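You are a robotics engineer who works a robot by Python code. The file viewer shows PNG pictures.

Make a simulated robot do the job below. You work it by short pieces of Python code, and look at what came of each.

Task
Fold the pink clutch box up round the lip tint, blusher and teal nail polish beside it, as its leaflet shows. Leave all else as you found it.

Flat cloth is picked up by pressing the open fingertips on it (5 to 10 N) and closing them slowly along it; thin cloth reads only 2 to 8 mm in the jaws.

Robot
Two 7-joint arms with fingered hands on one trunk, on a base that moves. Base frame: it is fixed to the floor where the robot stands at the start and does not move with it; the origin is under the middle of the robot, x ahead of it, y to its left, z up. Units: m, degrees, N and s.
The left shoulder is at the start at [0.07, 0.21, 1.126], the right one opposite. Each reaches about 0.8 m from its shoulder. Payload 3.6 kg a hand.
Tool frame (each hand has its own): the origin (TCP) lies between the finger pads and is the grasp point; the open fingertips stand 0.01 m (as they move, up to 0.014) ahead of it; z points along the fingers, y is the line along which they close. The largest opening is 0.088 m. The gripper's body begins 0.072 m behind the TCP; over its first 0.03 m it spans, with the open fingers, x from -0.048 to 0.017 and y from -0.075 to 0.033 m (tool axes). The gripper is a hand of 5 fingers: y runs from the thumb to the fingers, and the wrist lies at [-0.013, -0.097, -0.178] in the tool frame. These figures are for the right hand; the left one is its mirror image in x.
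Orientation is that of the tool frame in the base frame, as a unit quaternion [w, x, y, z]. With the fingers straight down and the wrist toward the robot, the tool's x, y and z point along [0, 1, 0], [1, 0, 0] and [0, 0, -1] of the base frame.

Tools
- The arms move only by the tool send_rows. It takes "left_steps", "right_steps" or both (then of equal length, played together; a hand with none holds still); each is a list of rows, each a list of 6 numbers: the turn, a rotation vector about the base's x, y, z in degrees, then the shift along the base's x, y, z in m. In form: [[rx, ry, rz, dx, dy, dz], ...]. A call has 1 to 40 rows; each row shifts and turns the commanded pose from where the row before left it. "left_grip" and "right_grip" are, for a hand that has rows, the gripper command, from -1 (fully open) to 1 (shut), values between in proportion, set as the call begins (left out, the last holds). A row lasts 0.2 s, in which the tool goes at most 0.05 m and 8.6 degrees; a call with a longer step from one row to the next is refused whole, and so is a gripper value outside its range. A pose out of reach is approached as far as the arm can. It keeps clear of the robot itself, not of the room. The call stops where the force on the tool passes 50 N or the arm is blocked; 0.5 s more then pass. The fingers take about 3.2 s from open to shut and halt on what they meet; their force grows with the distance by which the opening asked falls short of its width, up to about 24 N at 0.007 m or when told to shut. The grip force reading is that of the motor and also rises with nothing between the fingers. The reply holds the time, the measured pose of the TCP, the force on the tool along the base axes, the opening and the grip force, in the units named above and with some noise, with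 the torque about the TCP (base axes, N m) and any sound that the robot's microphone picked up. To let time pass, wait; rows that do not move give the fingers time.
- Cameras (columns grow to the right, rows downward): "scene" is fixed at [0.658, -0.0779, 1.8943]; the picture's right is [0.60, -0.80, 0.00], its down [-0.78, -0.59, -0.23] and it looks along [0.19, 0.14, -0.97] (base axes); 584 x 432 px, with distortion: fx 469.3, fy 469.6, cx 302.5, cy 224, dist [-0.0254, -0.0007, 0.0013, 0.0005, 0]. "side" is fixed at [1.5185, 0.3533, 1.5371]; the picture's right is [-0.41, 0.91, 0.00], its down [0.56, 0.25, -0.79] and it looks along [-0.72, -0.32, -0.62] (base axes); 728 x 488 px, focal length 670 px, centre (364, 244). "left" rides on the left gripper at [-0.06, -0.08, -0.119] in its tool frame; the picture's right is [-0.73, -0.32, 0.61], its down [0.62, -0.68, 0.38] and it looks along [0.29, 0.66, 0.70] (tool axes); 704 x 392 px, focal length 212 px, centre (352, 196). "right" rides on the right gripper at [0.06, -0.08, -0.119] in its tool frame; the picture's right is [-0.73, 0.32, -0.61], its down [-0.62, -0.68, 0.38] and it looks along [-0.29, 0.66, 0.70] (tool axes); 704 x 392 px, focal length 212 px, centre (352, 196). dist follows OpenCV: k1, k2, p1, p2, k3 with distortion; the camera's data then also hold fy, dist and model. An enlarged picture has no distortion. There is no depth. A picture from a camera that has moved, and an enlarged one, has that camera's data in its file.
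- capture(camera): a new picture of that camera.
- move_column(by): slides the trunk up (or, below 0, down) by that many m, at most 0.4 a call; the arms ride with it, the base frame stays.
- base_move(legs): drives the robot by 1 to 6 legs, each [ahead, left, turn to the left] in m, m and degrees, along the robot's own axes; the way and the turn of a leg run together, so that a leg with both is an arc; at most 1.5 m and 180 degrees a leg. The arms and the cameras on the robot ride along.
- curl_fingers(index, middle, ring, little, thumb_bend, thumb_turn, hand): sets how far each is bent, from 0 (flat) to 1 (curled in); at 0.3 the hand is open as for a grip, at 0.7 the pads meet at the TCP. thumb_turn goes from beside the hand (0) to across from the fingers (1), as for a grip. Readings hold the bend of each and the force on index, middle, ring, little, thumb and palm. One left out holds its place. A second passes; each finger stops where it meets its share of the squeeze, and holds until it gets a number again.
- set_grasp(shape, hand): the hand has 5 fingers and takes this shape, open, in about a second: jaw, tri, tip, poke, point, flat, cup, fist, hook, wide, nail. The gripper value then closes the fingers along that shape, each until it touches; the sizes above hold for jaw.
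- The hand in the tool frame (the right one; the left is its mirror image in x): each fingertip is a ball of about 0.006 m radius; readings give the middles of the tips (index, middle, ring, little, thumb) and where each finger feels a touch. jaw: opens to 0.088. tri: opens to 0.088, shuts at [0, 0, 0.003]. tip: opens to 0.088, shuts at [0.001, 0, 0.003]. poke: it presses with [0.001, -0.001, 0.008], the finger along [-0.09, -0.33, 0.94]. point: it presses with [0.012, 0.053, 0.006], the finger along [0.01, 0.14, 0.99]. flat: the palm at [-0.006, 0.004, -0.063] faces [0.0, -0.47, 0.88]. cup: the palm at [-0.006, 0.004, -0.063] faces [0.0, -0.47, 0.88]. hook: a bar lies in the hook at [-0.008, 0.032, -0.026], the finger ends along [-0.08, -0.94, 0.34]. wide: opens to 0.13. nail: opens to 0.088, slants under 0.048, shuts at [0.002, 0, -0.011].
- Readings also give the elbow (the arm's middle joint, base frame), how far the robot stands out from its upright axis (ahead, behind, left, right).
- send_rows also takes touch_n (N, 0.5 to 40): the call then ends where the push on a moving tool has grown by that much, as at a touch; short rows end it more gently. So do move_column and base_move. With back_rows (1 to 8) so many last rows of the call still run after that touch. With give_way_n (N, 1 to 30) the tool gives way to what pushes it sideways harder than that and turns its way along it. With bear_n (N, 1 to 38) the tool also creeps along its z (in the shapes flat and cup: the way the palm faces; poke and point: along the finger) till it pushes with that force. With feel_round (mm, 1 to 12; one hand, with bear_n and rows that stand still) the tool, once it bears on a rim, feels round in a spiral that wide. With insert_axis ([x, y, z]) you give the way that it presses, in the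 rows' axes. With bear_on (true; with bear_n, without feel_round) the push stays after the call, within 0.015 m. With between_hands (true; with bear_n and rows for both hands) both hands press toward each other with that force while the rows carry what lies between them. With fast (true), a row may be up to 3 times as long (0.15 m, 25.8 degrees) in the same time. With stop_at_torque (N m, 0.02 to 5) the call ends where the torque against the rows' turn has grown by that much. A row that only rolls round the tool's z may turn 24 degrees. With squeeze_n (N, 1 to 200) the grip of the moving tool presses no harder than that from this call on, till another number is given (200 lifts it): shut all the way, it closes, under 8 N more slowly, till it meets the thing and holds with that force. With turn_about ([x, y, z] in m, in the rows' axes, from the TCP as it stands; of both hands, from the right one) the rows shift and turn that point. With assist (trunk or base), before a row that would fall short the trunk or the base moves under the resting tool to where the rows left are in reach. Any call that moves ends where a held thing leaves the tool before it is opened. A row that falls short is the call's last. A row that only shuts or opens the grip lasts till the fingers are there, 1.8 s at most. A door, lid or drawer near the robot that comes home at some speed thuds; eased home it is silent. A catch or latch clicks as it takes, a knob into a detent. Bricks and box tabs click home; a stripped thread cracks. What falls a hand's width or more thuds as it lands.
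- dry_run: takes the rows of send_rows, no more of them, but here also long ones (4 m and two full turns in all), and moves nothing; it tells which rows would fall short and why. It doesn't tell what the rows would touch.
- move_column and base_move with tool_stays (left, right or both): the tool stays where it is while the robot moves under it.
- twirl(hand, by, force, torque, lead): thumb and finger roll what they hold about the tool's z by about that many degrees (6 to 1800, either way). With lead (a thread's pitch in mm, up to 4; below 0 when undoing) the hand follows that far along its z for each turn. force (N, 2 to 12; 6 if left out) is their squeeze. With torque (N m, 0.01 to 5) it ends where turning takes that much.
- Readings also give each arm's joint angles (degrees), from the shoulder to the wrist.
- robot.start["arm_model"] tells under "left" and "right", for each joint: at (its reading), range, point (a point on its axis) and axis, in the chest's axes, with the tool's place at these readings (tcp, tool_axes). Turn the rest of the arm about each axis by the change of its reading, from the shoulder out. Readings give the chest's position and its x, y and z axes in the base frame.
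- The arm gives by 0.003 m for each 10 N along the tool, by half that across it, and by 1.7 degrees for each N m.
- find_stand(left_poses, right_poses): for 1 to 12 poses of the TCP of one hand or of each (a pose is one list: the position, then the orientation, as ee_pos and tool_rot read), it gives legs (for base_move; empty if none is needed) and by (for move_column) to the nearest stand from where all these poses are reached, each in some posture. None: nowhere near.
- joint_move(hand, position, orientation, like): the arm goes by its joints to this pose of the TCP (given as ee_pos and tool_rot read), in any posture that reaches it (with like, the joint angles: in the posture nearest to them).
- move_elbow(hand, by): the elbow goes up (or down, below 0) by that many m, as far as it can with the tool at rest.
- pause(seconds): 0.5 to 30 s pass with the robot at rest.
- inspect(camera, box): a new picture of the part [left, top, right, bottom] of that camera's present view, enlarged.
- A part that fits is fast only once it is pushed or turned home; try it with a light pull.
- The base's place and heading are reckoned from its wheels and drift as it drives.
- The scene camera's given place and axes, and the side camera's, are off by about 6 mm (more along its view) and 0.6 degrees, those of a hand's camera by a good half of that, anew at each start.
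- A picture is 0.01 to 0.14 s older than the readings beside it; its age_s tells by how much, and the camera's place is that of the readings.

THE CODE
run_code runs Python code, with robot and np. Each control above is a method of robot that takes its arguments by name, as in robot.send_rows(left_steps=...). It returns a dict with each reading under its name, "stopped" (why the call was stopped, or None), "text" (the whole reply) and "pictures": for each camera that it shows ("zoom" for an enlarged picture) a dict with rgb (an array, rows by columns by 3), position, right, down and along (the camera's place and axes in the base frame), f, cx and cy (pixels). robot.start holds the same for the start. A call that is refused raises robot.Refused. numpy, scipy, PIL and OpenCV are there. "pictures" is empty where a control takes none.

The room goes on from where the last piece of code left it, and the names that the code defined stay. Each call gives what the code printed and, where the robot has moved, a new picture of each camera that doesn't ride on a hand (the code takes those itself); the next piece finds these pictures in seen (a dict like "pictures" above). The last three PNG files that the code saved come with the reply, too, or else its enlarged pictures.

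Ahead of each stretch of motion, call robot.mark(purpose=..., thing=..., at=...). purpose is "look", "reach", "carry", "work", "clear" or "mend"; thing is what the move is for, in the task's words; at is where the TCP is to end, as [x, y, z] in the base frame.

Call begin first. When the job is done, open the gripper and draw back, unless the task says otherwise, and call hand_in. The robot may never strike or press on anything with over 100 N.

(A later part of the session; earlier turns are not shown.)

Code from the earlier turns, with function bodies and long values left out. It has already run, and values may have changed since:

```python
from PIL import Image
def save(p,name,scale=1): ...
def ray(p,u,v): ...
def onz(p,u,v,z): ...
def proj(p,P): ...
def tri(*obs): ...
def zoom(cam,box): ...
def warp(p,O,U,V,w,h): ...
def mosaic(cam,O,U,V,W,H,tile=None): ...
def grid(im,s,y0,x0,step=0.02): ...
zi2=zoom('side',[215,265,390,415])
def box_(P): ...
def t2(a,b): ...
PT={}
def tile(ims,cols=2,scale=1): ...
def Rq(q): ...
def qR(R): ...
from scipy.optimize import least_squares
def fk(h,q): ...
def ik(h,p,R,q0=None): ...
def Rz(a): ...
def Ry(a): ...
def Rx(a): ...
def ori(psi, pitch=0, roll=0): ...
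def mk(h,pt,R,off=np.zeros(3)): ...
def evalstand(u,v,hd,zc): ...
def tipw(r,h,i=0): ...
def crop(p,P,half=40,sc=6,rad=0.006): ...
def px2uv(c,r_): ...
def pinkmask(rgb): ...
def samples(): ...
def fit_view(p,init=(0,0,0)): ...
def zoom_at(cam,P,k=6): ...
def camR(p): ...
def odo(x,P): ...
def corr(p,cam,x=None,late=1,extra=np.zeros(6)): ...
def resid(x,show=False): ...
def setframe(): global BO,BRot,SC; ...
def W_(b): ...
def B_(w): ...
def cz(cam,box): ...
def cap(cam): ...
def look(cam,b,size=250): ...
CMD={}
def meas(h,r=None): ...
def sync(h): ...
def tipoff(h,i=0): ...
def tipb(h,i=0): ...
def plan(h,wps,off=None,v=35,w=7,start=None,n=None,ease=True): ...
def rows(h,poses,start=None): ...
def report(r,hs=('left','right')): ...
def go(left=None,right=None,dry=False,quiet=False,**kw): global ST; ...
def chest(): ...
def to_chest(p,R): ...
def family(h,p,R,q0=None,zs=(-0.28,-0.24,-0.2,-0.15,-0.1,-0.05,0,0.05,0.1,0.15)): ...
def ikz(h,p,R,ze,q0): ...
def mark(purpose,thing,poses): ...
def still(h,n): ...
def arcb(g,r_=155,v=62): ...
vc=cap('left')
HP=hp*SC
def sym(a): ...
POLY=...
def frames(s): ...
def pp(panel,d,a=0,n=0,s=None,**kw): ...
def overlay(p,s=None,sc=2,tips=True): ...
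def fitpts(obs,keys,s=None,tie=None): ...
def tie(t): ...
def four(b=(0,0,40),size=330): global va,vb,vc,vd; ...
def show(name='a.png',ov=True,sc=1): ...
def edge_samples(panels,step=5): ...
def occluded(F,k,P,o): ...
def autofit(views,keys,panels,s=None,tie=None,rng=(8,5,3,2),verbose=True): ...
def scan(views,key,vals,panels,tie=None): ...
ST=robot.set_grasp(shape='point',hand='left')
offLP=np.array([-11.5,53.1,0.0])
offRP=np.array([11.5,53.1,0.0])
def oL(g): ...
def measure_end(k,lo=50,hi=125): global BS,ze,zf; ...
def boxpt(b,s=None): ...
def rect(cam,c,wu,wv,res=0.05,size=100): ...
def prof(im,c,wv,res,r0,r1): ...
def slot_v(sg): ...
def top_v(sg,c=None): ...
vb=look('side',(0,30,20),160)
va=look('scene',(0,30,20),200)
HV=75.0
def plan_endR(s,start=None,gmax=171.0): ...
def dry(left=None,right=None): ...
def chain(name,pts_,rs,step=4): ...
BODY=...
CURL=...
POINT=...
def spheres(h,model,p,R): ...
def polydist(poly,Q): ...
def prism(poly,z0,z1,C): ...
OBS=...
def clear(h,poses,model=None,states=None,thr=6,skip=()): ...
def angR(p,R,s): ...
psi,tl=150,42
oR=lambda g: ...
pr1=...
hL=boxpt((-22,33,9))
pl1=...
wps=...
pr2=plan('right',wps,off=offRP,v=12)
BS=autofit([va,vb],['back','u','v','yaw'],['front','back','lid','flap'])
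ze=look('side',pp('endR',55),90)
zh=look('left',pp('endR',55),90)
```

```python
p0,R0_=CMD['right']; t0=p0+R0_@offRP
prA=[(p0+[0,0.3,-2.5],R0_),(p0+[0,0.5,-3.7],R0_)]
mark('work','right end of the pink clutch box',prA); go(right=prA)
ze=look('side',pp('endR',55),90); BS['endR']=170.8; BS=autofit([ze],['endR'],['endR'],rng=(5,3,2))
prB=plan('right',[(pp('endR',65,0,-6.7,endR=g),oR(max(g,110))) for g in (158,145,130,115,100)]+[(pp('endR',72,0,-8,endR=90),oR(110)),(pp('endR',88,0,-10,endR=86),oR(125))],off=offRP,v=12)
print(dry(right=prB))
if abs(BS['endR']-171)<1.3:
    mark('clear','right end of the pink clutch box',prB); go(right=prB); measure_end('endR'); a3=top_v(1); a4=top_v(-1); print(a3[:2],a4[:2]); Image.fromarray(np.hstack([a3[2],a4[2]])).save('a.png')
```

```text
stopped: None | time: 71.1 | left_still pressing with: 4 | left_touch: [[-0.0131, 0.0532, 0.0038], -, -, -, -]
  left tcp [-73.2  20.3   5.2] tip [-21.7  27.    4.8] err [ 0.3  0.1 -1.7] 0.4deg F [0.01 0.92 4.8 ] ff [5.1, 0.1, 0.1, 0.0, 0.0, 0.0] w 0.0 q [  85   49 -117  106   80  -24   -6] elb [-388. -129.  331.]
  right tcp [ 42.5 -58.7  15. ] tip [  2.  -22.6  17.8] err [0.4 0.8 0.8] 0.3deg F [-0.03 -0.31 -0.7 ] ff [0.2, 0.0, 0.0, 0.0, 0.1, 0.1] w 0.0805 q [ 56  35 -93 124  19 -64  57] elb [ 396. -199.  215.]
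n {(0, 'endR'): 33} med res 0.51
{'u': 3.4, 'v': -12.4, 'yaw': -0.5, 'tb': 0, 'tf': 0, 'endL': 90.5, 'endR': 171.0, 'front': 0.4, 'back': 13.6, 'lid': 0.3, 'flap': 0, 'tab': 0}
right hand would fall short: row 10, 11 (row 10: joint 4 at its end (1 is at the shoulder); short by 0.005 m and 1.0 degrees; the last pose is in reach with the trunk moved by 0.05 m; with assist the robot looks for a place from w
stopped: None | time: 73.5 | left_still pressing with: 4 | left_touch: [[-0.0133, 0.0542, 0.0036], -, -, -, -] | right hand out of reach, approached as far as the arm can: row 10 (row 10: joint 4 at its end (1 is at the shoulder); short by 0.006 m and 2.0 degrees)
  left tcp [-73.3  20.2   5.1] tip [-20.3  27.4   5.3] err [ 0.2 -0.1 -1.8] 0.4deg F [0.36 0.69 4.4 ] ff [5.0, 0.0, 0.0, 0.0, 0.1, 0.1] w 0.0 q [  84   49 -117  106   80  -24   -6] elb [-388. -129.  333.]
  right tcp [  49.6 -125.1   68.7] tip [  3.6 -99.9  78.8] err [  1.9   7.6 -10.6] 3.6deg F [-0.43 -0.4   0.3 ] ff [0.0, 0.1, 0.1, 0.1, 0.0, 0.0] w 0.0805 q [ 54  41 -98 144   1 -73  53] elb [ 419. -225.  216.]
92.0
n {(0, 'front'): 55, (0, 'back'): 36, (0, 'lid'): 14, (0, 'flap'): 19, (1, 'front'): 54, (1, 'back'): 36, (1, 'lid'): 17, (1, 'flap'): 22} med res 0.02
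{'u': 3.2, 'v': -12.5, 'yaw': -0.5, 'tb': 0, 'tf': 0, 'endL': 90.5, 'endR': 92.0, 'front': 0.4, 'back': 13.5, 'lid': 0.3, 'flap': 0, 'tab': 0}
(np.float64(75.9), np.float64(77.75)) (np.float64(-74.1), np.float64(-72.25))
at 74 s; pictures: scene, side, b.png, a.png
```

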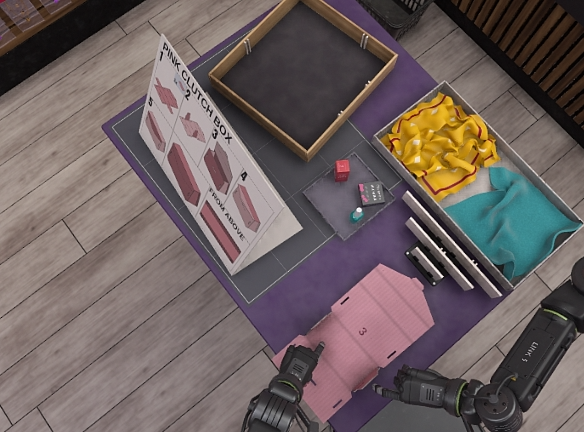

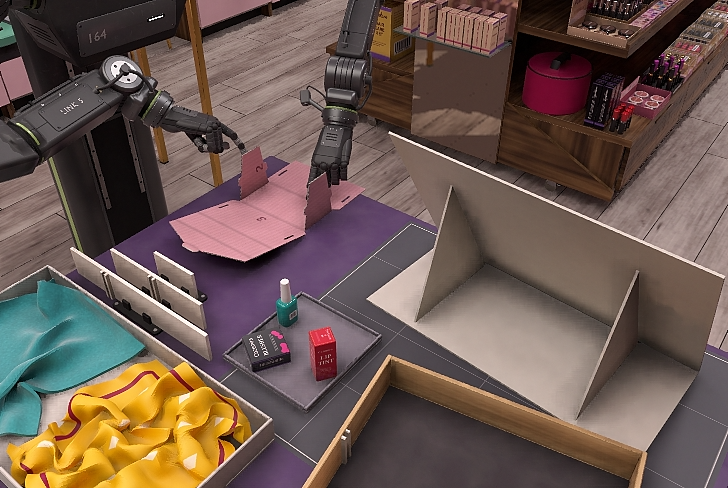

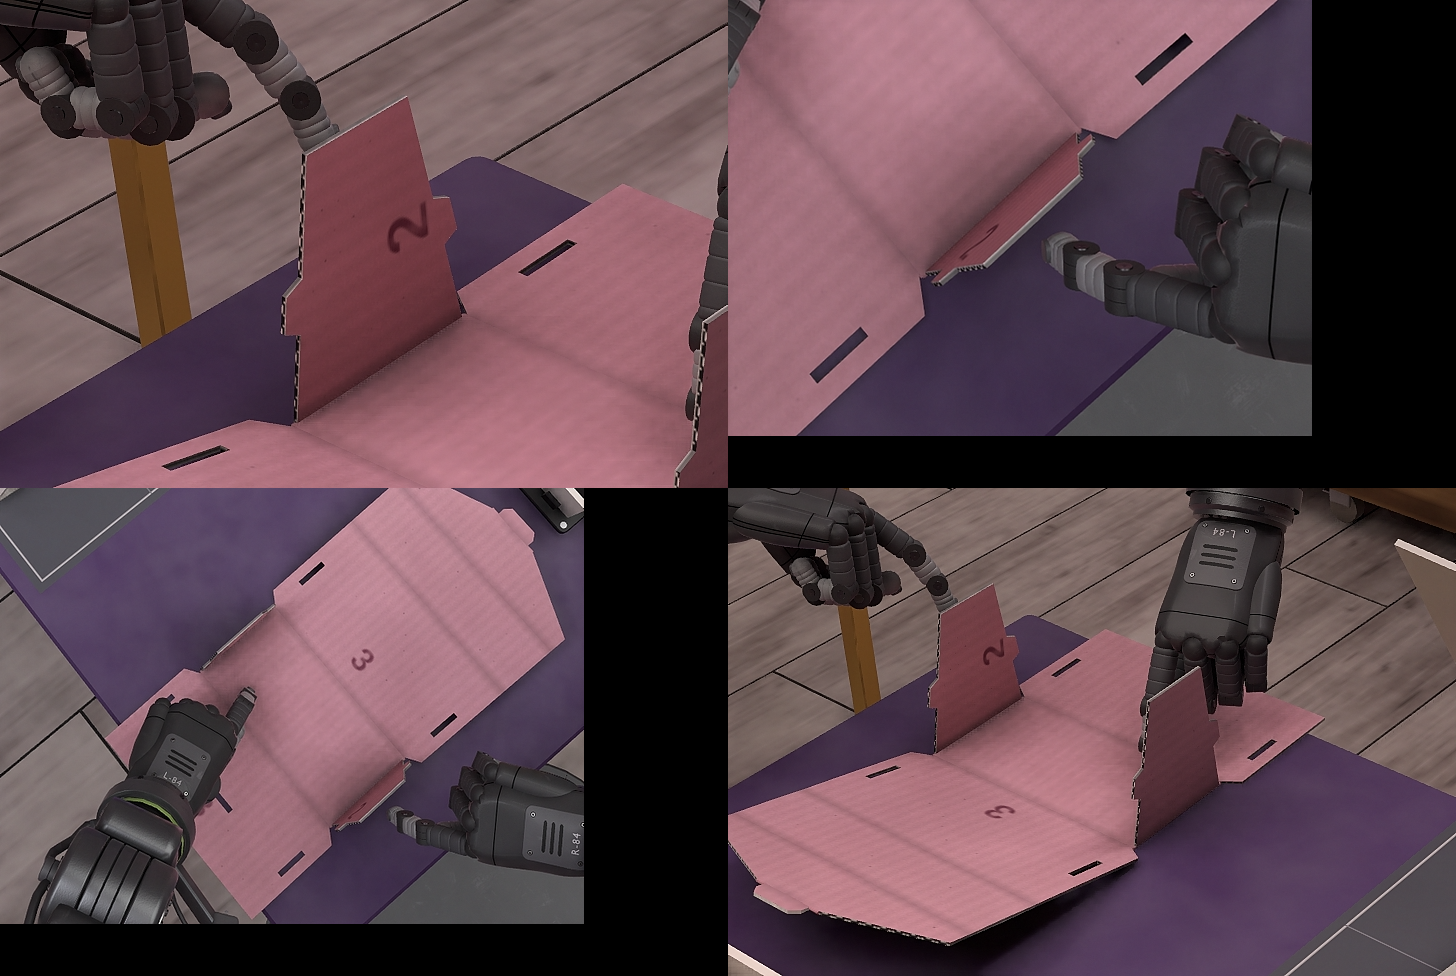

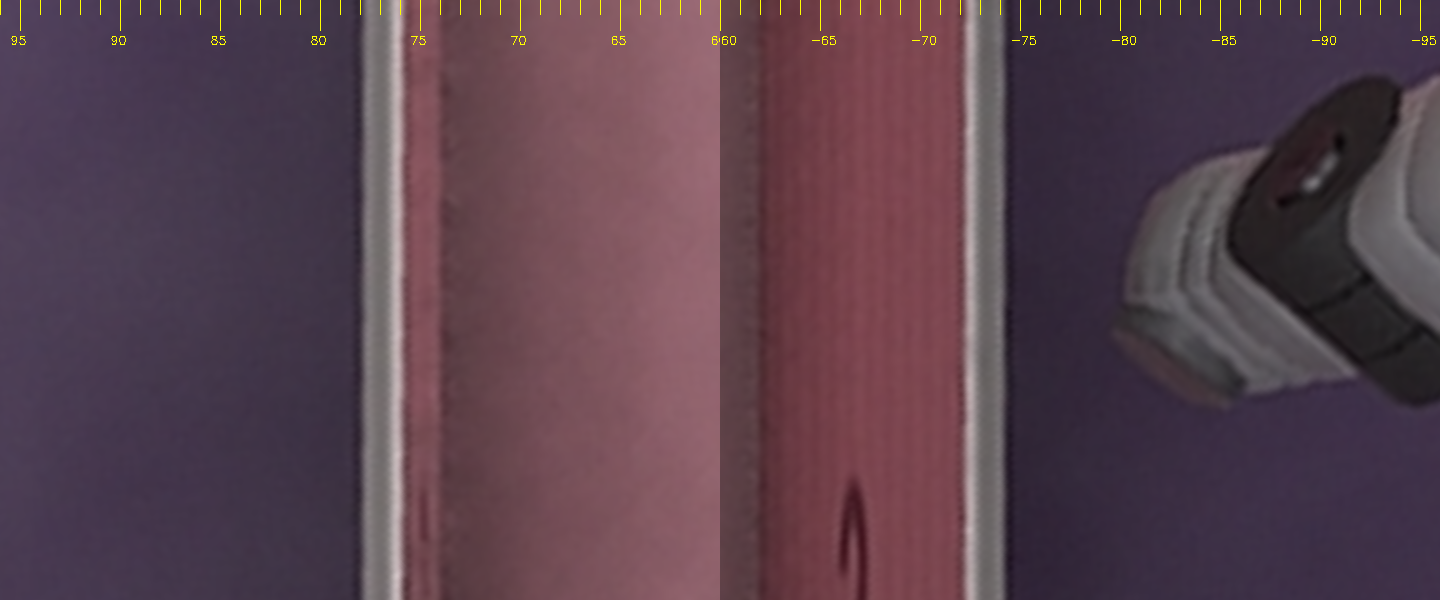

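```python
BS.update(endL=88.8,endR=91.1); POLY['endL']=POLY['endR']=sym([(max(0,-q[1]-HV),-q[0]) for q in HP[3:9]])
ax=np.array([0,.605,.796]); cF=np.array([-13,-97,-178])+88*ax
BODY+= [('flange',cF+33*(np.cos(t)*np.array([1,0,0])+np.sin(t)*np.array([0,.796,-.605])),8) for t in np.linspace(0,2*np.pi,24)]
POINT=BODY+[m for m in POINT if m[0] not in('palm','wrist','cam')]
def arcf(name,m,t,L,rs):
    m=np.array(m,float);t=np.array(t,float);c=np.linalg.norm(t-m);hh=np.sqrt(max(0,3*c*(L-c)/8)); d=(t-m)/c; n=np.array([0,d[2],-d[1]])
    return chain(name,[m,m+(t-m)*.5+n*hh,m+(t-m)*.82+n*hh*.6,t],rs)
def TRI(w):
    y=w/2+6
    return BODY+CURL['ring']+CURL['little']+arcf('index',(12,27,-67),(5,y,2.5),74,[8.3,8,7.3,5.8])+arcf('middle',(-6,27,-65),(-9,y,3),79,[8.3,8,7.3,5.8])+chain('thumb',[(4,-30,-88),(2,-37-.1*w,-47),(0,-y-(88-w)*.13,-19),(0,-y,2)],[15,11,8.5,7])
ITEMS={'blusher':np.mean([PT['bl%d'%i] for i in(1,2,3,4)],0)+[0,0,.4],'lip':np.mean([PT['lip%d'%i] for i in(1,2,3,4)],0)+[0,0,.4],'polish':PT['cap']+[0,0,.4]}; print(ITEMS)
c2=corr(zi2,'side')
def zof(p,uv,xy): 
    return least_squares(lambda z:proj(p,W_([xy[0],xy[1],z[0]]))-uv,[5.]).x[0]
print('floor',zof(c2,(821/2,757/2),PT['lip2']),zof(c2,(652/2,630/2),PT['bl1']))
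def circ(c,r_): return [(c[0]+r_*np.cos(t),c[1]+r_*np.sin(t)) for t in np.linspace(0,2*np.pi,12,endpoint=False)]
OBS['cap']=(circ(ITEMS['polish'],8.5),0,80.5); OBS['bottle']=([(208,173),(240,173),(240,195),(208,195)],0,48)
OBS['lip']=([PT['lip%d'%i][:2] for i in(1,2,3,4)],0,71); OBS['blu']=([PT['bl%d'%i][:2] for i in(1,2,3,4)],0,24.7)
OBS['rimR']=([(168,162),(327,157),(327,161),(168,166)],0,11.5); OBS['rimB']=([(323,157),(327,157),(331,303),(327,303)],0,11.5); OBS['frame']=([(232,362),(520,400),(520,700),(200,700)],0,60)
Z0=np.zeros(3)
Ob=ori(57.6,0); gb=np.r_[ITEMS['blusher'][:2],19]+Ob[:,0]*2
pa=plan('right',[((120,-110,90),Rx(8)@ori(125,0)),((215,20,130),ori(95,0)),((280,170,120),ori(62,0)),(gb+[0,0,70],Ob)],off=Z0,v=38)
pg=plan('right',[(gb,None)],off=Z0,start=pa[-1],v=14)
Op=ori(180+BS['yaw'],0); qb=boxpt((0,19,17))
pc=plan('right',[(gb+[0,0,45],None),(gb+[-10,-25,100],ori(64,0)),((140,80,115),ori(125,0)),(qb+[45,0,85],ori(172,0)),(qb+[0,0,25],Op),(qb,None)],off=Z0,start=pg[-1],v=35)
print(len(pa),len(pg),len(pc)); print(dry(right=pa+pg)); print(dry(right=(pa+pg)[::2]+pc))
print(clear('right',pa,thr=10)); print(clear('right',[pa[-1]],TRI(88),thr=12));print(clear('right',pg,TRI(66),thr=12)); print(clear('right',pc,TRI(52),thr=12))
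```

```text
{'blusher': array([288.3405, 200.9128,  24.681 ]), 'lip': array([267.4827, 282.0958,  70.9376]), 'polish': array([223.9738, 183.4671,  80.4401])}
floor 6.146984220722477 6.120619487556594
14 6 23
right hand would fall short: row 1, 2 (row 1: joint 4 at its end (1 is at the shoulder); short by 0.016 m and 2.0 degrees; another posture of the arm reaches the last pose; with assist the robot looks for a place from which the ro
right hand would fall short: row 1, 2 (row 1: joint 4 at its end (1 is at the shoulder); short by 0.016 m and 2.0 degrees; another posture of the arm reaches the last pose; with assist the robot looks for a place from which the ro
{('tip', 'endR'): (5.2, 0)}
{}
{('middle', 'blu'): (7.5, 4), ('thumb', 'blu'): (6.3, 5), ('index', 'blu'): (7.5, 5), ('thumb', 'rimR'): (1.2, 5), ('middle', 'rimB'): (5.0, 5), ('middle', 'table'): (10.2, 5), ('thumb', 'table'): (10.0, 5), ('index', 'table'): (10.7, 5)}
{('middle', 'blu'): (6.4, 0), ('thumb', 'blu'): (6.1, 0), ('index', 'blu'): (6.8, 0), ('little', 'endL'): (9.8, 22), ('middle', 'base'): (6.3, 22), ('thumb', 'base'): (6.1, 22), ('index', 'base'): (6.8, 22), ('thumb', 'back'): (7.3, 22), ('middle', 'front'): (7.7, 22), ('index', 'front'): (8.1, 22), ('palm', 'endL'): (9.8, 22), ('middle', 'table'): (8.2, 22), ('thumb', 'table'): (8.0, 22), ('index', 'table'): (8.7, 22)}
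at 74 s; pictures: scene, side
```

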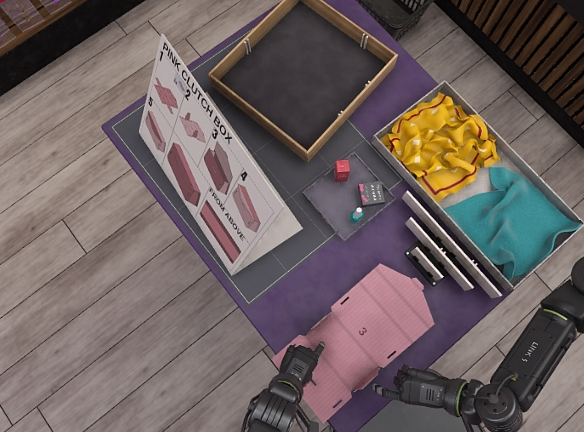

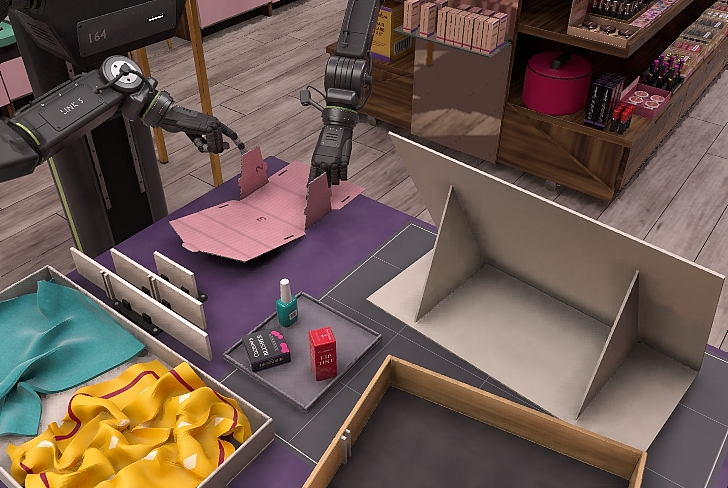

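```python
def aim(h):
    r=robot.dry_run(**{h+'_steps':[[0,0,0,0,0,0]]}); l=[l for l in r['text'].split('\n') if l.startswith(h+' fingertips')][0]
    return B_(np.array(eval(l.split(':')[1]))),r['text'].split('\n')[0]
A_,t_=aim('right'); print(t_); FTs=np.array(ST['right_fingertips'])*1000
for nme,(p,R) in [('meas',meas('right')),('row9',prB[8]),('row10',prB[9]),('row11',prB[10])]: print(nme,(A_-(p+FTs@R.T)).round(1).tolist())
A_,t_=aim('left'); p,R=meas('left'); print((A_-(p+np.array(ST['left_fingertips'])*1000@R.T)).round(1).tolist())
```

```text
every row is in reach
meas [[-1.0, 0.3, 0.1], [-1.5, -0.8, -0.6], [-1.8, 0.4, 0.4], [-1.0, 0.1, -0.5], [-2.0, -0.6, -0.2]]
row9 [[-0.4, -1.8, 4.7], [-1.6, -2.9, 5.2], [-1.8, -1.9, 6.1], [-0.8, -2.1, 4.9], [-1.9, -2.7, 5.3]]
row10 [[-0.2, 4.2, -4.7], [-0.4, 3.2, -5.7], [-0.9, 4.4, -4.4], [-0.2, 4.1, -5.1], [-0.9, 3.2, -5.3]]
row11 [[-0.2, 5.9, -10.1], [0.2, 4.9, -11.8], [-0.5, 6.3, -10.2], [0.1, 5.9, -10.8], [-0.5, 4.8, -11.2]]
[[-1.3, -1.2, -1.4], [-0.6, -1.4, -0.9], [0.2, -0.4, -1.1], [-1.0, -0.9, -1.5], [-0.5, -1.2, -0.6]]
at 74 s; pictures: scene, side
```

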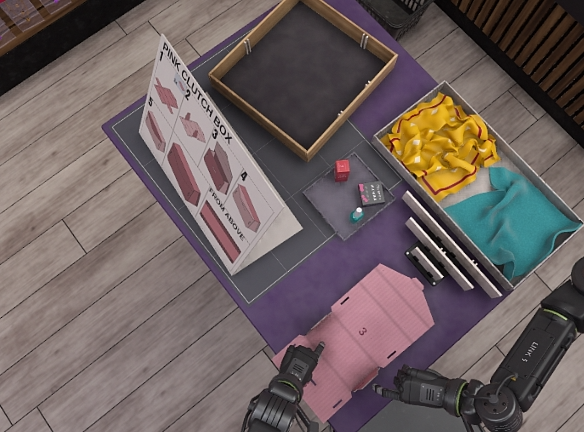

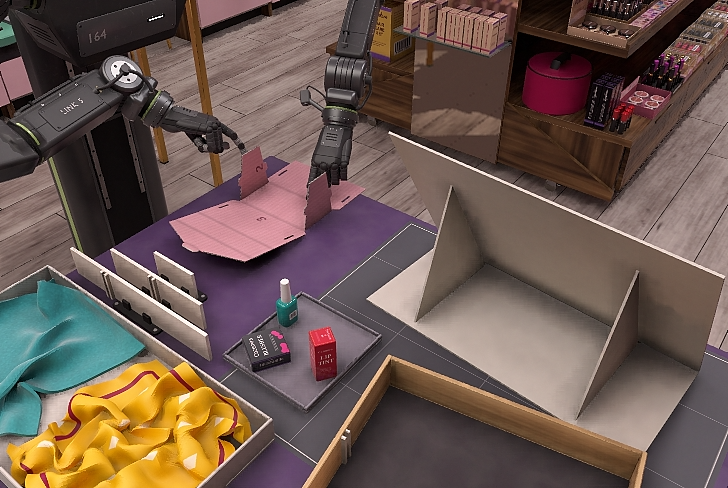

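```python
sync('left');sync('right')
pa=plan('right',[((95,-118,58),Rx(10)@ori(138,0)),((150,-70,85),ori(122,0)),((220,30,130),ori(95,0)),((280,170,120),ori(62,0)),(gb+[0,0,70],Ob)],off=Z0,v=38)
OF=ori(25,36)
t0=tipb('left'); pl=[(CMD['left'][0]+[0,0,8],CMD['left'][1])]
pl+=plan('left',[((-50,18,35),ori(21,4)),((-115,0,38),ori(24,20)),((-143,-12,20),ori(25,32)),((-145,-14,0),OF)],off=offLP,start=pl[-1],n=len(pa)-1)
print(dry(pl,pa)); print(clear('right',pa,thr=10)); print(clear('left',pl,thr=10))
def oF(g): return ori(np.interp(g,[0,100],[25,15]),np.interp(g,[0,40,100],[36,38,48]))
pf=plan('left',[((-130,-14,-18),OF),((-118,-14,-20),OF),((-118,-14,-3),OF)]+[(pp('front',d,0,-6.8,front=g),oF(g)) for g,d in [(12,79),(25,76),(40,74),(55,73),(70,72),(85,72),(100,72)]],off=offLP,start=pl[-1],v=12)
print(dry(left=pl+pf))
```

```text
every row is in reach
{('tip', 'endR'): (3.4, 0), ('index', 'endR'): (6.8, 0)}
{('tip', 'base'): (5.5, 0), ('tip', 'table'): (7.4, 0)}
every row is in reach
at 74 s; pictures: scene, side
```

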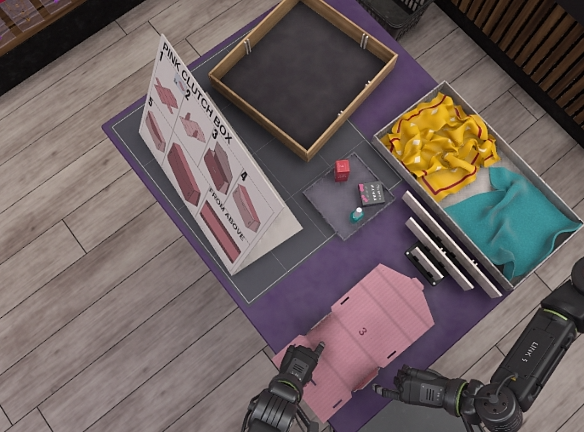

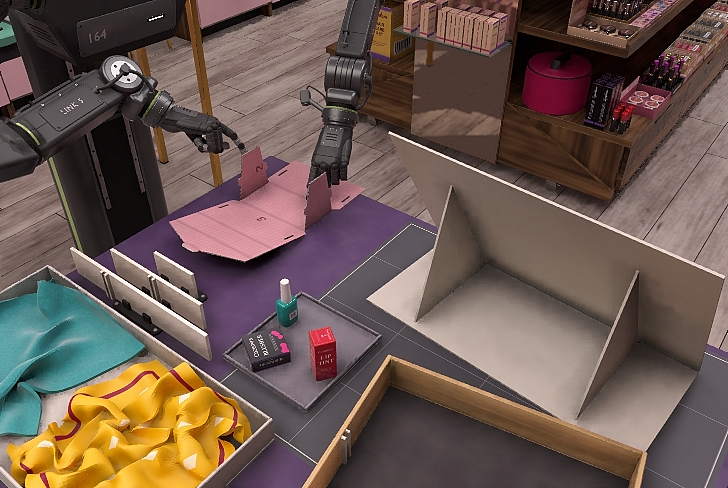

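```python
O1=Rx(8)@ori(142,0)
pa=plan('right',[(np.array([52,-104,60])-O1@offRP,O1),((155,-72,85),ori(124,0)),((220,30,130),ori(95,0)),((280,170,120),ori(62,0)),(gb+[0,0,62],Ob)],off=Z0,v=38)
pl=[(CMD['left'][0]+[0,0,z],CMD['left'][1]) for z in(6,14)]
pl+=plan('left',[((-50,18,37),ori(21,4)),((-115,0,38),ori(24,20)),((-143,-12,20),ori(25,32)),((-145,-14,0),OF)],off=offLP,start=pl[-1],n=len(pa)-2)
d_=dry(pl,pa); print(d_,clear('right',pa,thr=10),clear('left',pl,thr=10))
OK='every row is in reach'
if d_==OK:
    mark('reach','blusher',pg); go(left=pl,right=pa)
    ST=robot.set_grasp(shape='tri',hand='right'); report(ST); print(ST['right_fingertips'],ST['right_bend'])
    four((270,200,50),240); show(ov=False)
```

```text
every row is in reach {('tip', 'endR'): (7.4, 0)} {('tip', 'base'): (3.5, 0), ('tip', 'table'): (5.4, 0)}
stopped: None | time: 77.3
  left tcp [-189.5  -23.6  -31.7] tip [-145.6  -15.5   -0.4] err [-0.7 -1.8 -0.5] 0.6deg F [ 0.78  0.17 -0.5 ] ff [0.0, 0.0, 0.0, 0.0, 0.1, 0.1] w 0.0 q [   2   66  -41   96  163  -33 -121] elb [-463. -314.  221.]
  right tcp [287.1 201.1  81.2] tip [304.5 251.5  82.6] err [ 0.4 -0.9  0.2] 0.4deg F [ 0.01  0.41 -0.3 ] ff [0.0, 0.1, 0.1, 0.0, 0.0, 0.0] w 0.0805 q [ 78  30 -90  68  46 -68  76] elb [ 381. -145.  308.]
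stopped: None | time: 78.2
  left tcp [-189.4  -23.4  -31.8] tip [-145.5  -15.3   -0.6] err [-0.6 -1.7 -0.6] 0.7deg F [0.47 0.2  0.1 ] ff [0.1, 0.1, 0.0, 0.1, 0.0, 0.0] w 0.0 q [   2   66  -41   96  163  -33 -121] elb [-463. -314.  221.]
  right tcp [286.7 201.2  80.7] tip [306.9 248.   78.8] err [ 0.1 -0.8 -0.3] 0.4deg F [ 0.3  -0.45  0.3 ] ff [0.0, 0.0, 0.0, 0.0, 0.1, 0.0] w 0.0789 q [ 78  30 -90  69  46 -68  76] elb [ 379. -147.  308.]
[[0.0081, 0.0503, 0.0021], [-0.0082, 0.0428, 0.0041], [-0.021, -0.0057, -0.0473], [-0.0295, -0.0085, -0.0532], [0.0011, -0.0466, 0.0024]] [0.3, 0.37, 0.96, 0.97, 0.34, 0.96]
at 78 s; pictures: scene, side, a.png
```

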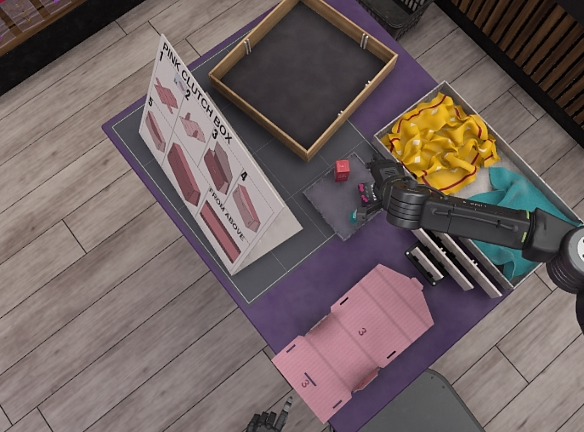

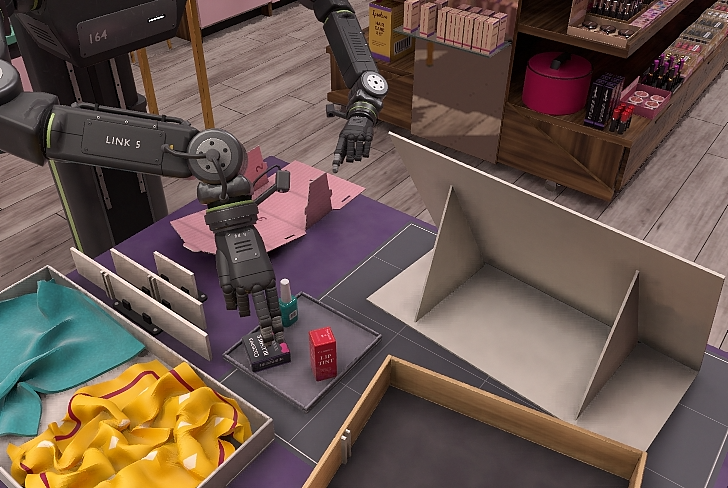

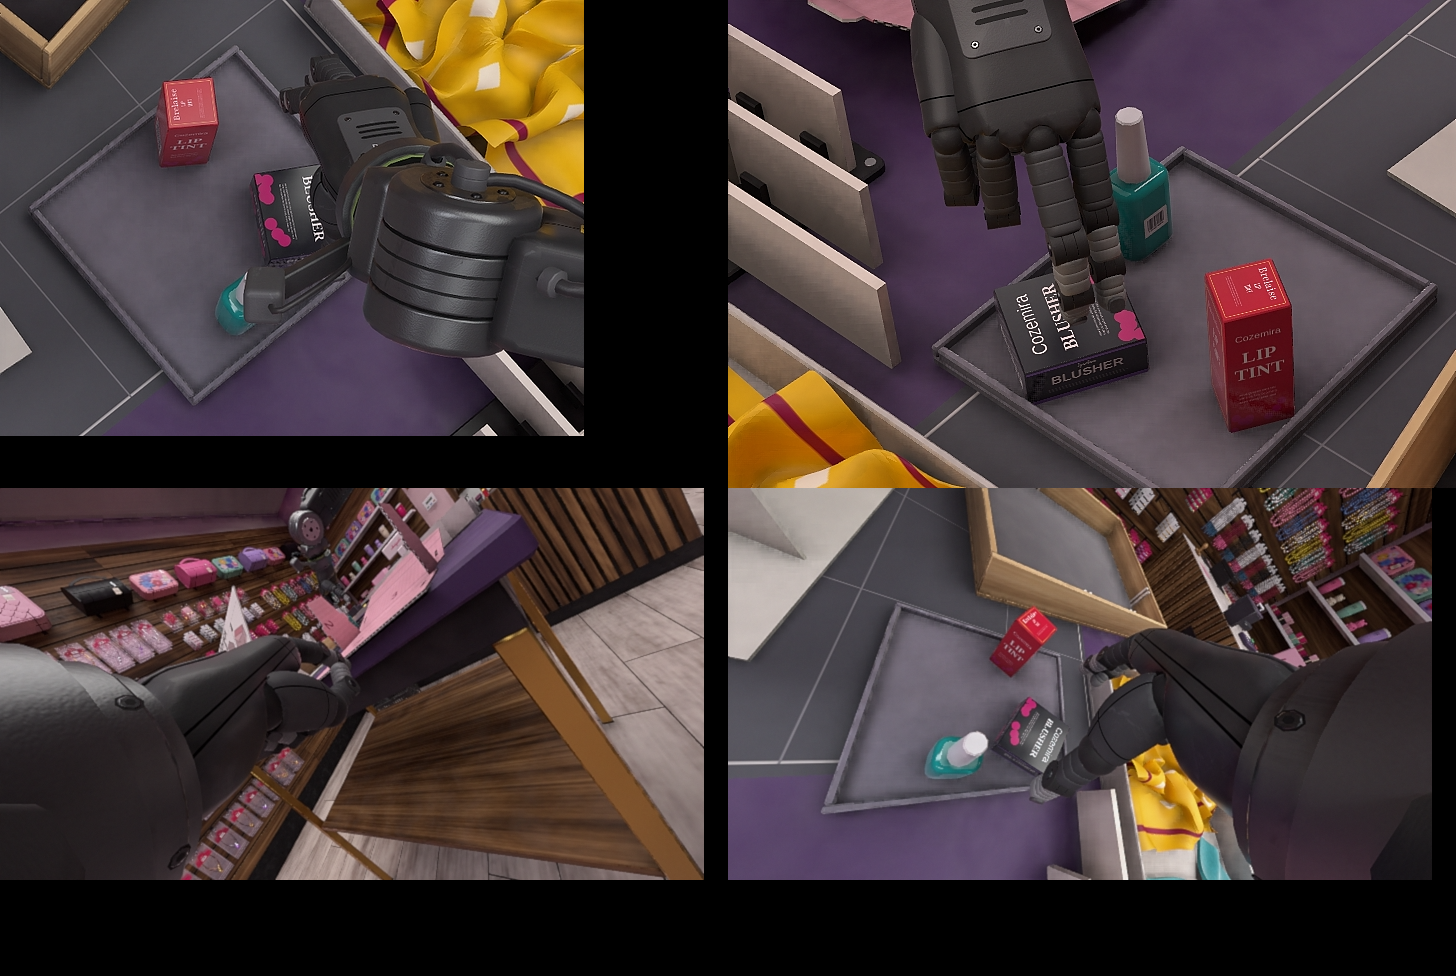

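```python
G=lambda w:float(1-2*w/88)
sync('right'); gb=np.r_[ITEMS['blusher'][:2],19.5]+Ob[:,0]*1+Ob[:,1]*1.0
pg=plan('right',[(gb+[0,0,20],Ob),(gb,None)],off=Z0,v=11); mark('reach','blusher',pg)
go(right=pg,right_grip=G(64)); print(ST['right_fingertips'])
go(right=still('right',4),right_grip=1.0,squeeze_n=8); print(ST['right_fingertips'],ST['right_grasp_force'])
four((280,200,30),170); show(ov=False)
```

```text
stopped: None | time: 80.4
  left tcp [-189.5  -23.6  -31.8] tip [-145.6  -15.5   -0.6] err [-0.7 -1.8 -0.6] 0.7deg F [ 0.26  0.67 -1.  ] ff [0.1, 0.0, 0.1, 0.0, 0.1, 0.0] w 0.0 q [   2   66  -41   96  163  -33 -121] elb [-463. -314.  221.]
  right tcp [287.6 201.5  20.5] tip [301.2 238.2  16.4] err [-0.4 -0.8  1. ] 0.3deg F [-0.31  0.03 -0.1 ] ff [0.1, 0.0, 0.0, 0.0, 0.0, 0.1] w 0.0647 q [ 72  27 -90  62  42 -62  77] elb [ 361. -145.  278.]
[[0.0081, 0.0383, 0.004], [-0.0066, 0.0375, 0.003], [-0.021, -0.006, -0.0455], [-0.0311, -0.0066, -0.052], [0.0002, -0.0387, 0.0029]]
stopped: None | time: 82.4 | right_touch: [[0.0078, 0.0249, 0.0034], [-0.0074, 0.0254, 0.0028], -, -, [-0.0001, -0.0272, 0.0028]]
  left tcp [-189.5  -23.5  -31.8] tip [-145.6  -15.4   -0.6] err [-0.7 -1.7 -0.6] 0.7deg F [-0.15 -0.01 -0.03] ff [0.1, 0.0, 0.1, 0.0, 0.1, 0.1] w 0.0 q [   2   66  -41   96  163  -33 -121] elb [-463. -314.  221.]
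  right tcp [287.3 201.6  20.7] tip [297.2 229.4  16. ] err [-0.7 -0.6  1.2] 0.3deg F [-0.06  0.09  0.03] ff [3.5, 3.9, 0.0, 0.2, 7.3, 0.0] w 0.0474 q [ 72  27 -90  62  42 -62  77] elb [ 361. -145.  278.]
[[0.0065, 0.0287, 0.0046], [-0.0063, 0.0296, 0.0031], [-0.0212, -0.006, -0.0525], [-0.0297, -0.0062, -0.0576], [0.0009, -0.031, 0.0031]] 7.8
at 82 s; pictures: scene, side, a.png
```

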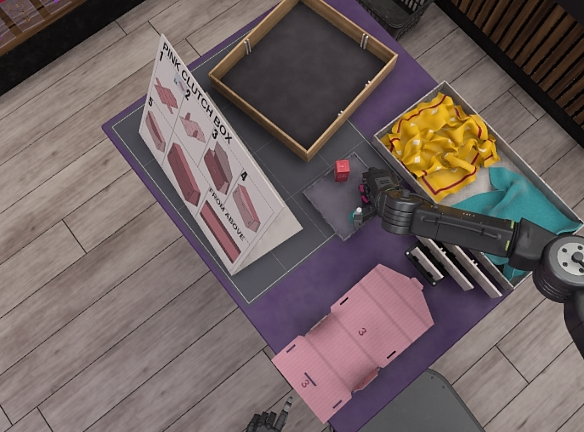

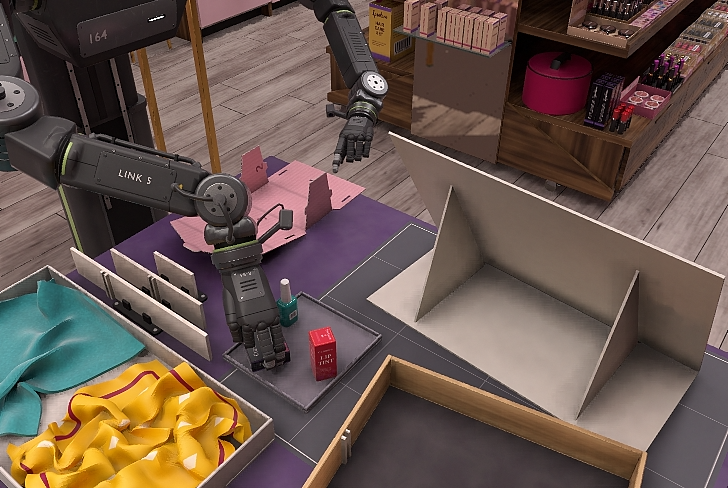

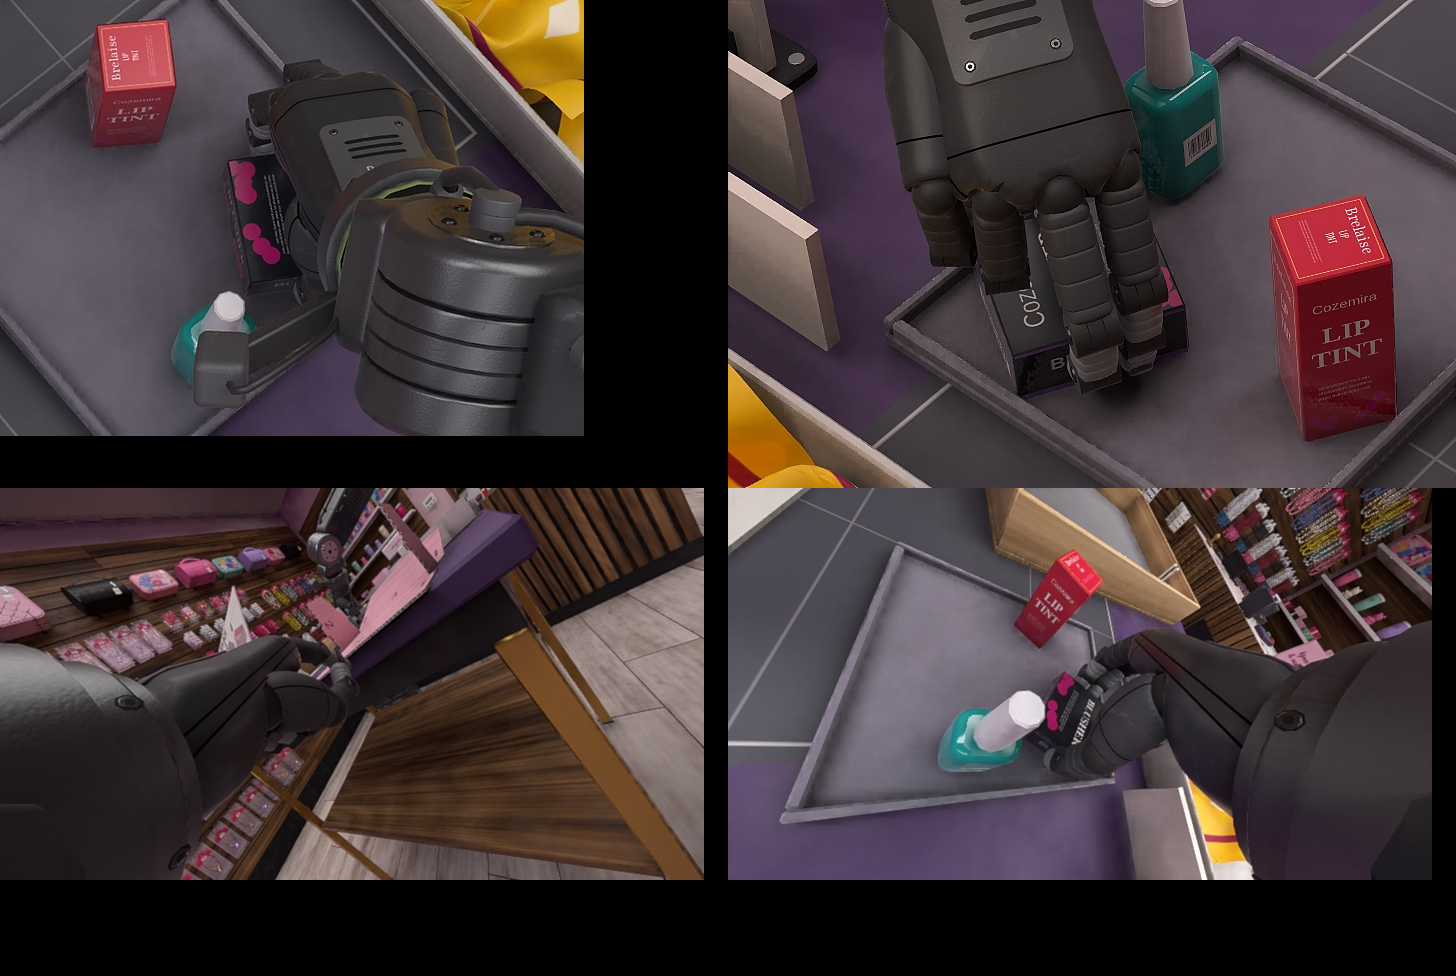

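```python
def refit(keys=('back','front','u','v','yaw'),panels=('front','back','lid','flap'),c=(20,-10,30),size=340):
    global BS
    four(c,size); BS=autofit([va,vb],list(keys),list(panels))
refit()
OBS.pop('blu'); sync('right')
LOADB=[('load',np.array([x-1.3,y-1.1,z]),3.) for x in np.linspace(-23,23,7) for y in np.linspace(-23,23,7) for z in(-1,11.6)]
Op=ori(180+BS['yaw'],0); qb=boxpt((-1.1,21,16.5)); g0=CMD['right'][0]
pc=plan('right',[(g0+[0,0,30],Ob),(g0+[0,-30,88],ori(66,0)),((235,105,115),ori(92,0)),((140,40,105),ori(135,0)),(qb+[45,0,70],ori(172,0)),(qb+[2,0,30],Op),(qb+[0,0,9],None)],off=Z0,v=32)
d_=dry(right=pc); print(len(pc),d_,clear('right',pc,TRI(52)+LOADB,thr=12))
if d_==OK:
    mark('carry','blusher',[(qb,Op)]); go(right=pc)
    four(qb,200); show(); 
```

```text
n {(0, 'front'): 70, (0, 'back'): 36, (0, 'lid'): 18, (0, 'flap'): 26, (1, 'front'): 69, (1, 'back'): 18, (1, 'lid'): 10, (1, 'flap'): 18} med res 0.01
{'u': 2.3, 'v': -12.5, 'yaw': -0.1, 'tb': 0, 'tf': 0, 'endL': 88.8, 'endR': 91.1, 'front': 0.4, 'back': 13.5, 'lid': 0.3, 'flap': 0, 'tab': 0}
22 every row is in reach {('little', 'endL'): (8.7, 21), ('load', 'base'): (9.0, 21), ('palm', 'endL'): (9.3, 21), ('load', 'table'): (10.9, 21)}
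stopped: None | time: 87.3 | right_touch: [[0.0076, 0.0255, 0.0021], [-0.0068, 0.0252, 0.0034], -, -, [0.0009, -0.0276, 0.0034]]
  left tcp [-189.6  -23.6  -31.8] tip [-145.7  -15.5   -0.6] err [-0.8 -1.9 -0.6] 0.7deg F [-0.88 -0.19  0.4 ] ff [0.0, 0.0, 0.1, 0.1, 0.0, 0.0] w 0.0 q [   2   65  -41   96  163  -33 -121] elb [-462. -311.  220.]
  right tcp [ 0.9  9.2 24.5] tip [-27.6   0.8  21.7] err [-0.3  0.7 -1. ] 0.0deg F [-0.22  0.57 -0.5 ] ff [3.2, 3.6, 0.0, 0.0, 6.9, 0.0] w 0.0473 q [ 72  22 -95  88  95 -46 -38] elb [ 335. -141.  272.]
at 87 s; pictures: scene, side, a.png
```

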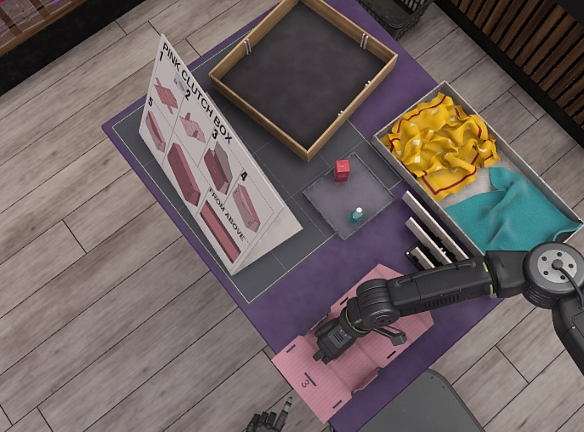

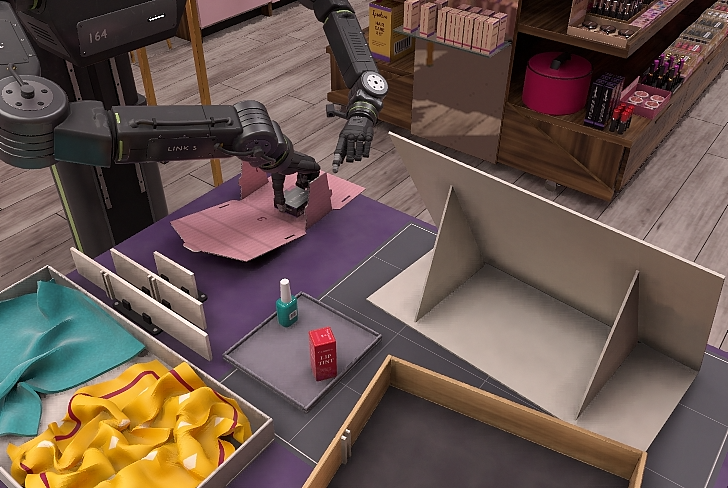

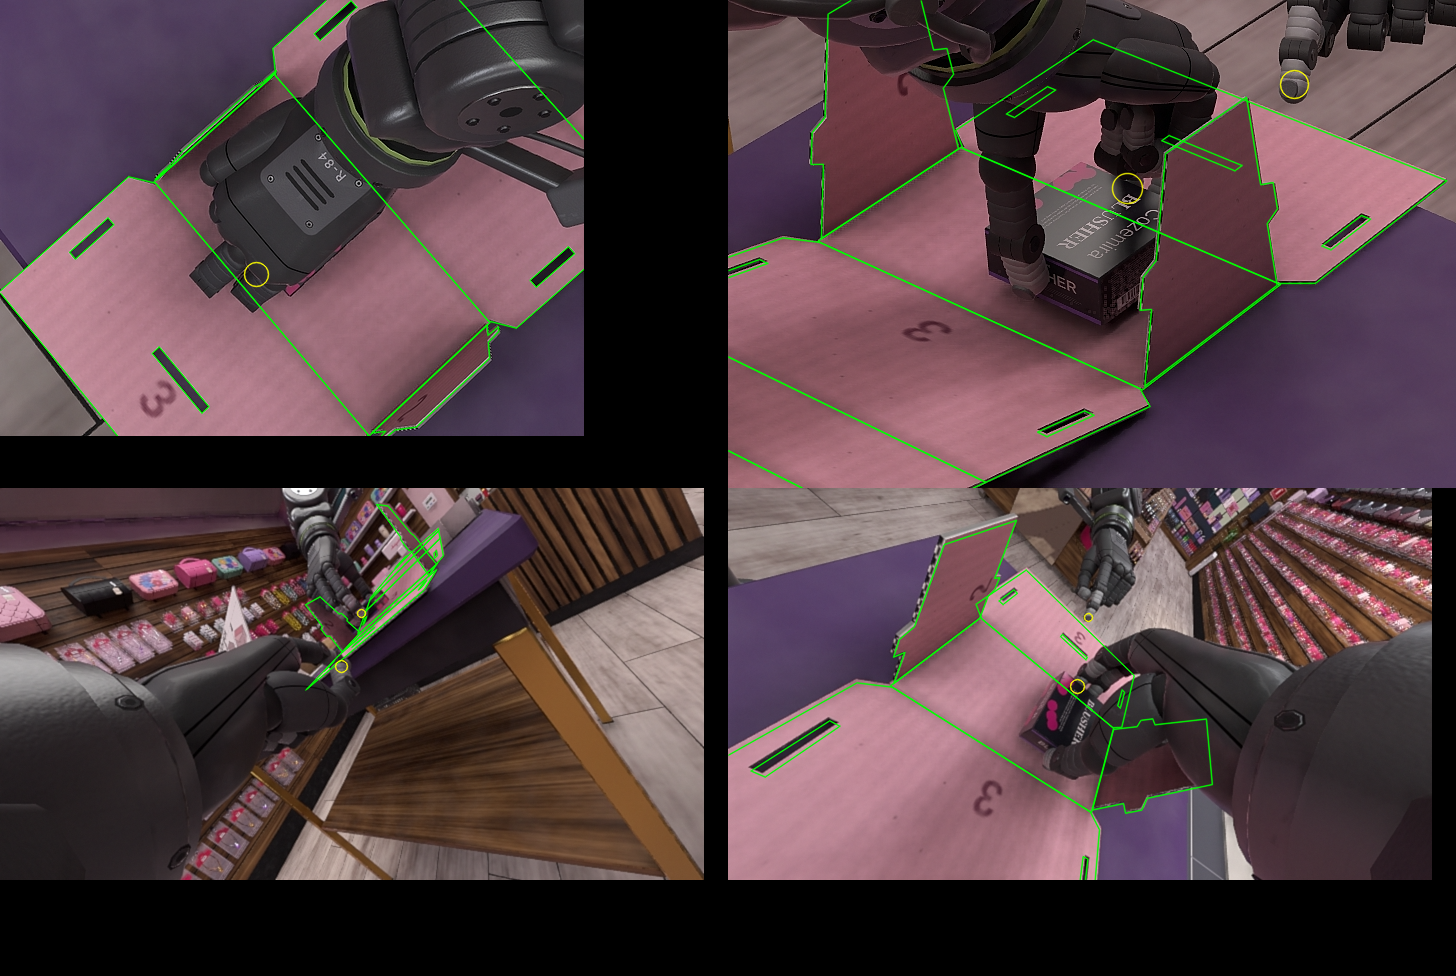

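```python
sync('right'); p0=CMD['right'][0]
go(right=plan('right',[(np.r_[qb[:2],14.5],None)],off=Z0,v=2.5,ease=False),touch_n=2.0)
sync('right'); p0=CMD['right'][0]
Ol=ori(53.5,6,20); print(Ol@[-13,-97,-178])
gl=np.r_[ITEMS['lip'][:2],57]-Ol@[0,0,3]
pa=plan('right',[(p0+[0,0,25],None),(p0+[25,0,75],ori(174,0)),((140,45,115),ori(132,2,4)),((235,150,125),ori(85,5,14)),(gl+[0,-8,55],Ol),(gl+[0,0,30],None)],off=Z0,v=34)
pg=plan('right',[(gl,None)],off=Z0,v=11,start=pa[-1])
d_=dry(right=pa+pg); print(len(pa),d_,clear('right',pa+pg,TRI(62),thr=12))
```

```text
stopped: stopped in row 5 (right hand): the force on the tool changed by as much as was asked; the commanded pose now lies on the row's line, as far along as the tool got | time: 89.1 | right_touch: [[0.0077, 0.0252, 0.0027], [-0.0076, 0.0249, 0.0031], -, -, [0.0001, -0.0275, 0.0023]]
  left tcp [-189.6  -23.4  -31.8] tip [-145.8  -15.2   -0.5] err [-0.8 -1.7 -0.6] 0.6deg F [-0.87  0.22  0.1 ] ff [0.1, 0.0, 0.1, 0.0, 0.0, 0.0] w 0.0 q [   3   65  -41   96  163  -33 -121] elb [-462. -311.  220.]
  right tcp [-0.  10.  16.3] tip [-28.5   1.7  13.5] err [-1.2  1.5  1.8] 0.0deg F [-0.79 -0.58  0.1 ] ff [3.3, 3.8, 0.1, 0.0, 7.0, 0.1] w 0.0466 q [ 71  22 -95  87  95 -46 -39] elb [ 335. -139.  267.]
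[ -12.7464 -133.7214  152.3749]
22 every row is in reach {('little', 'endL'): (8.5, 0)}
at 89 s; pictures: scene, side
```

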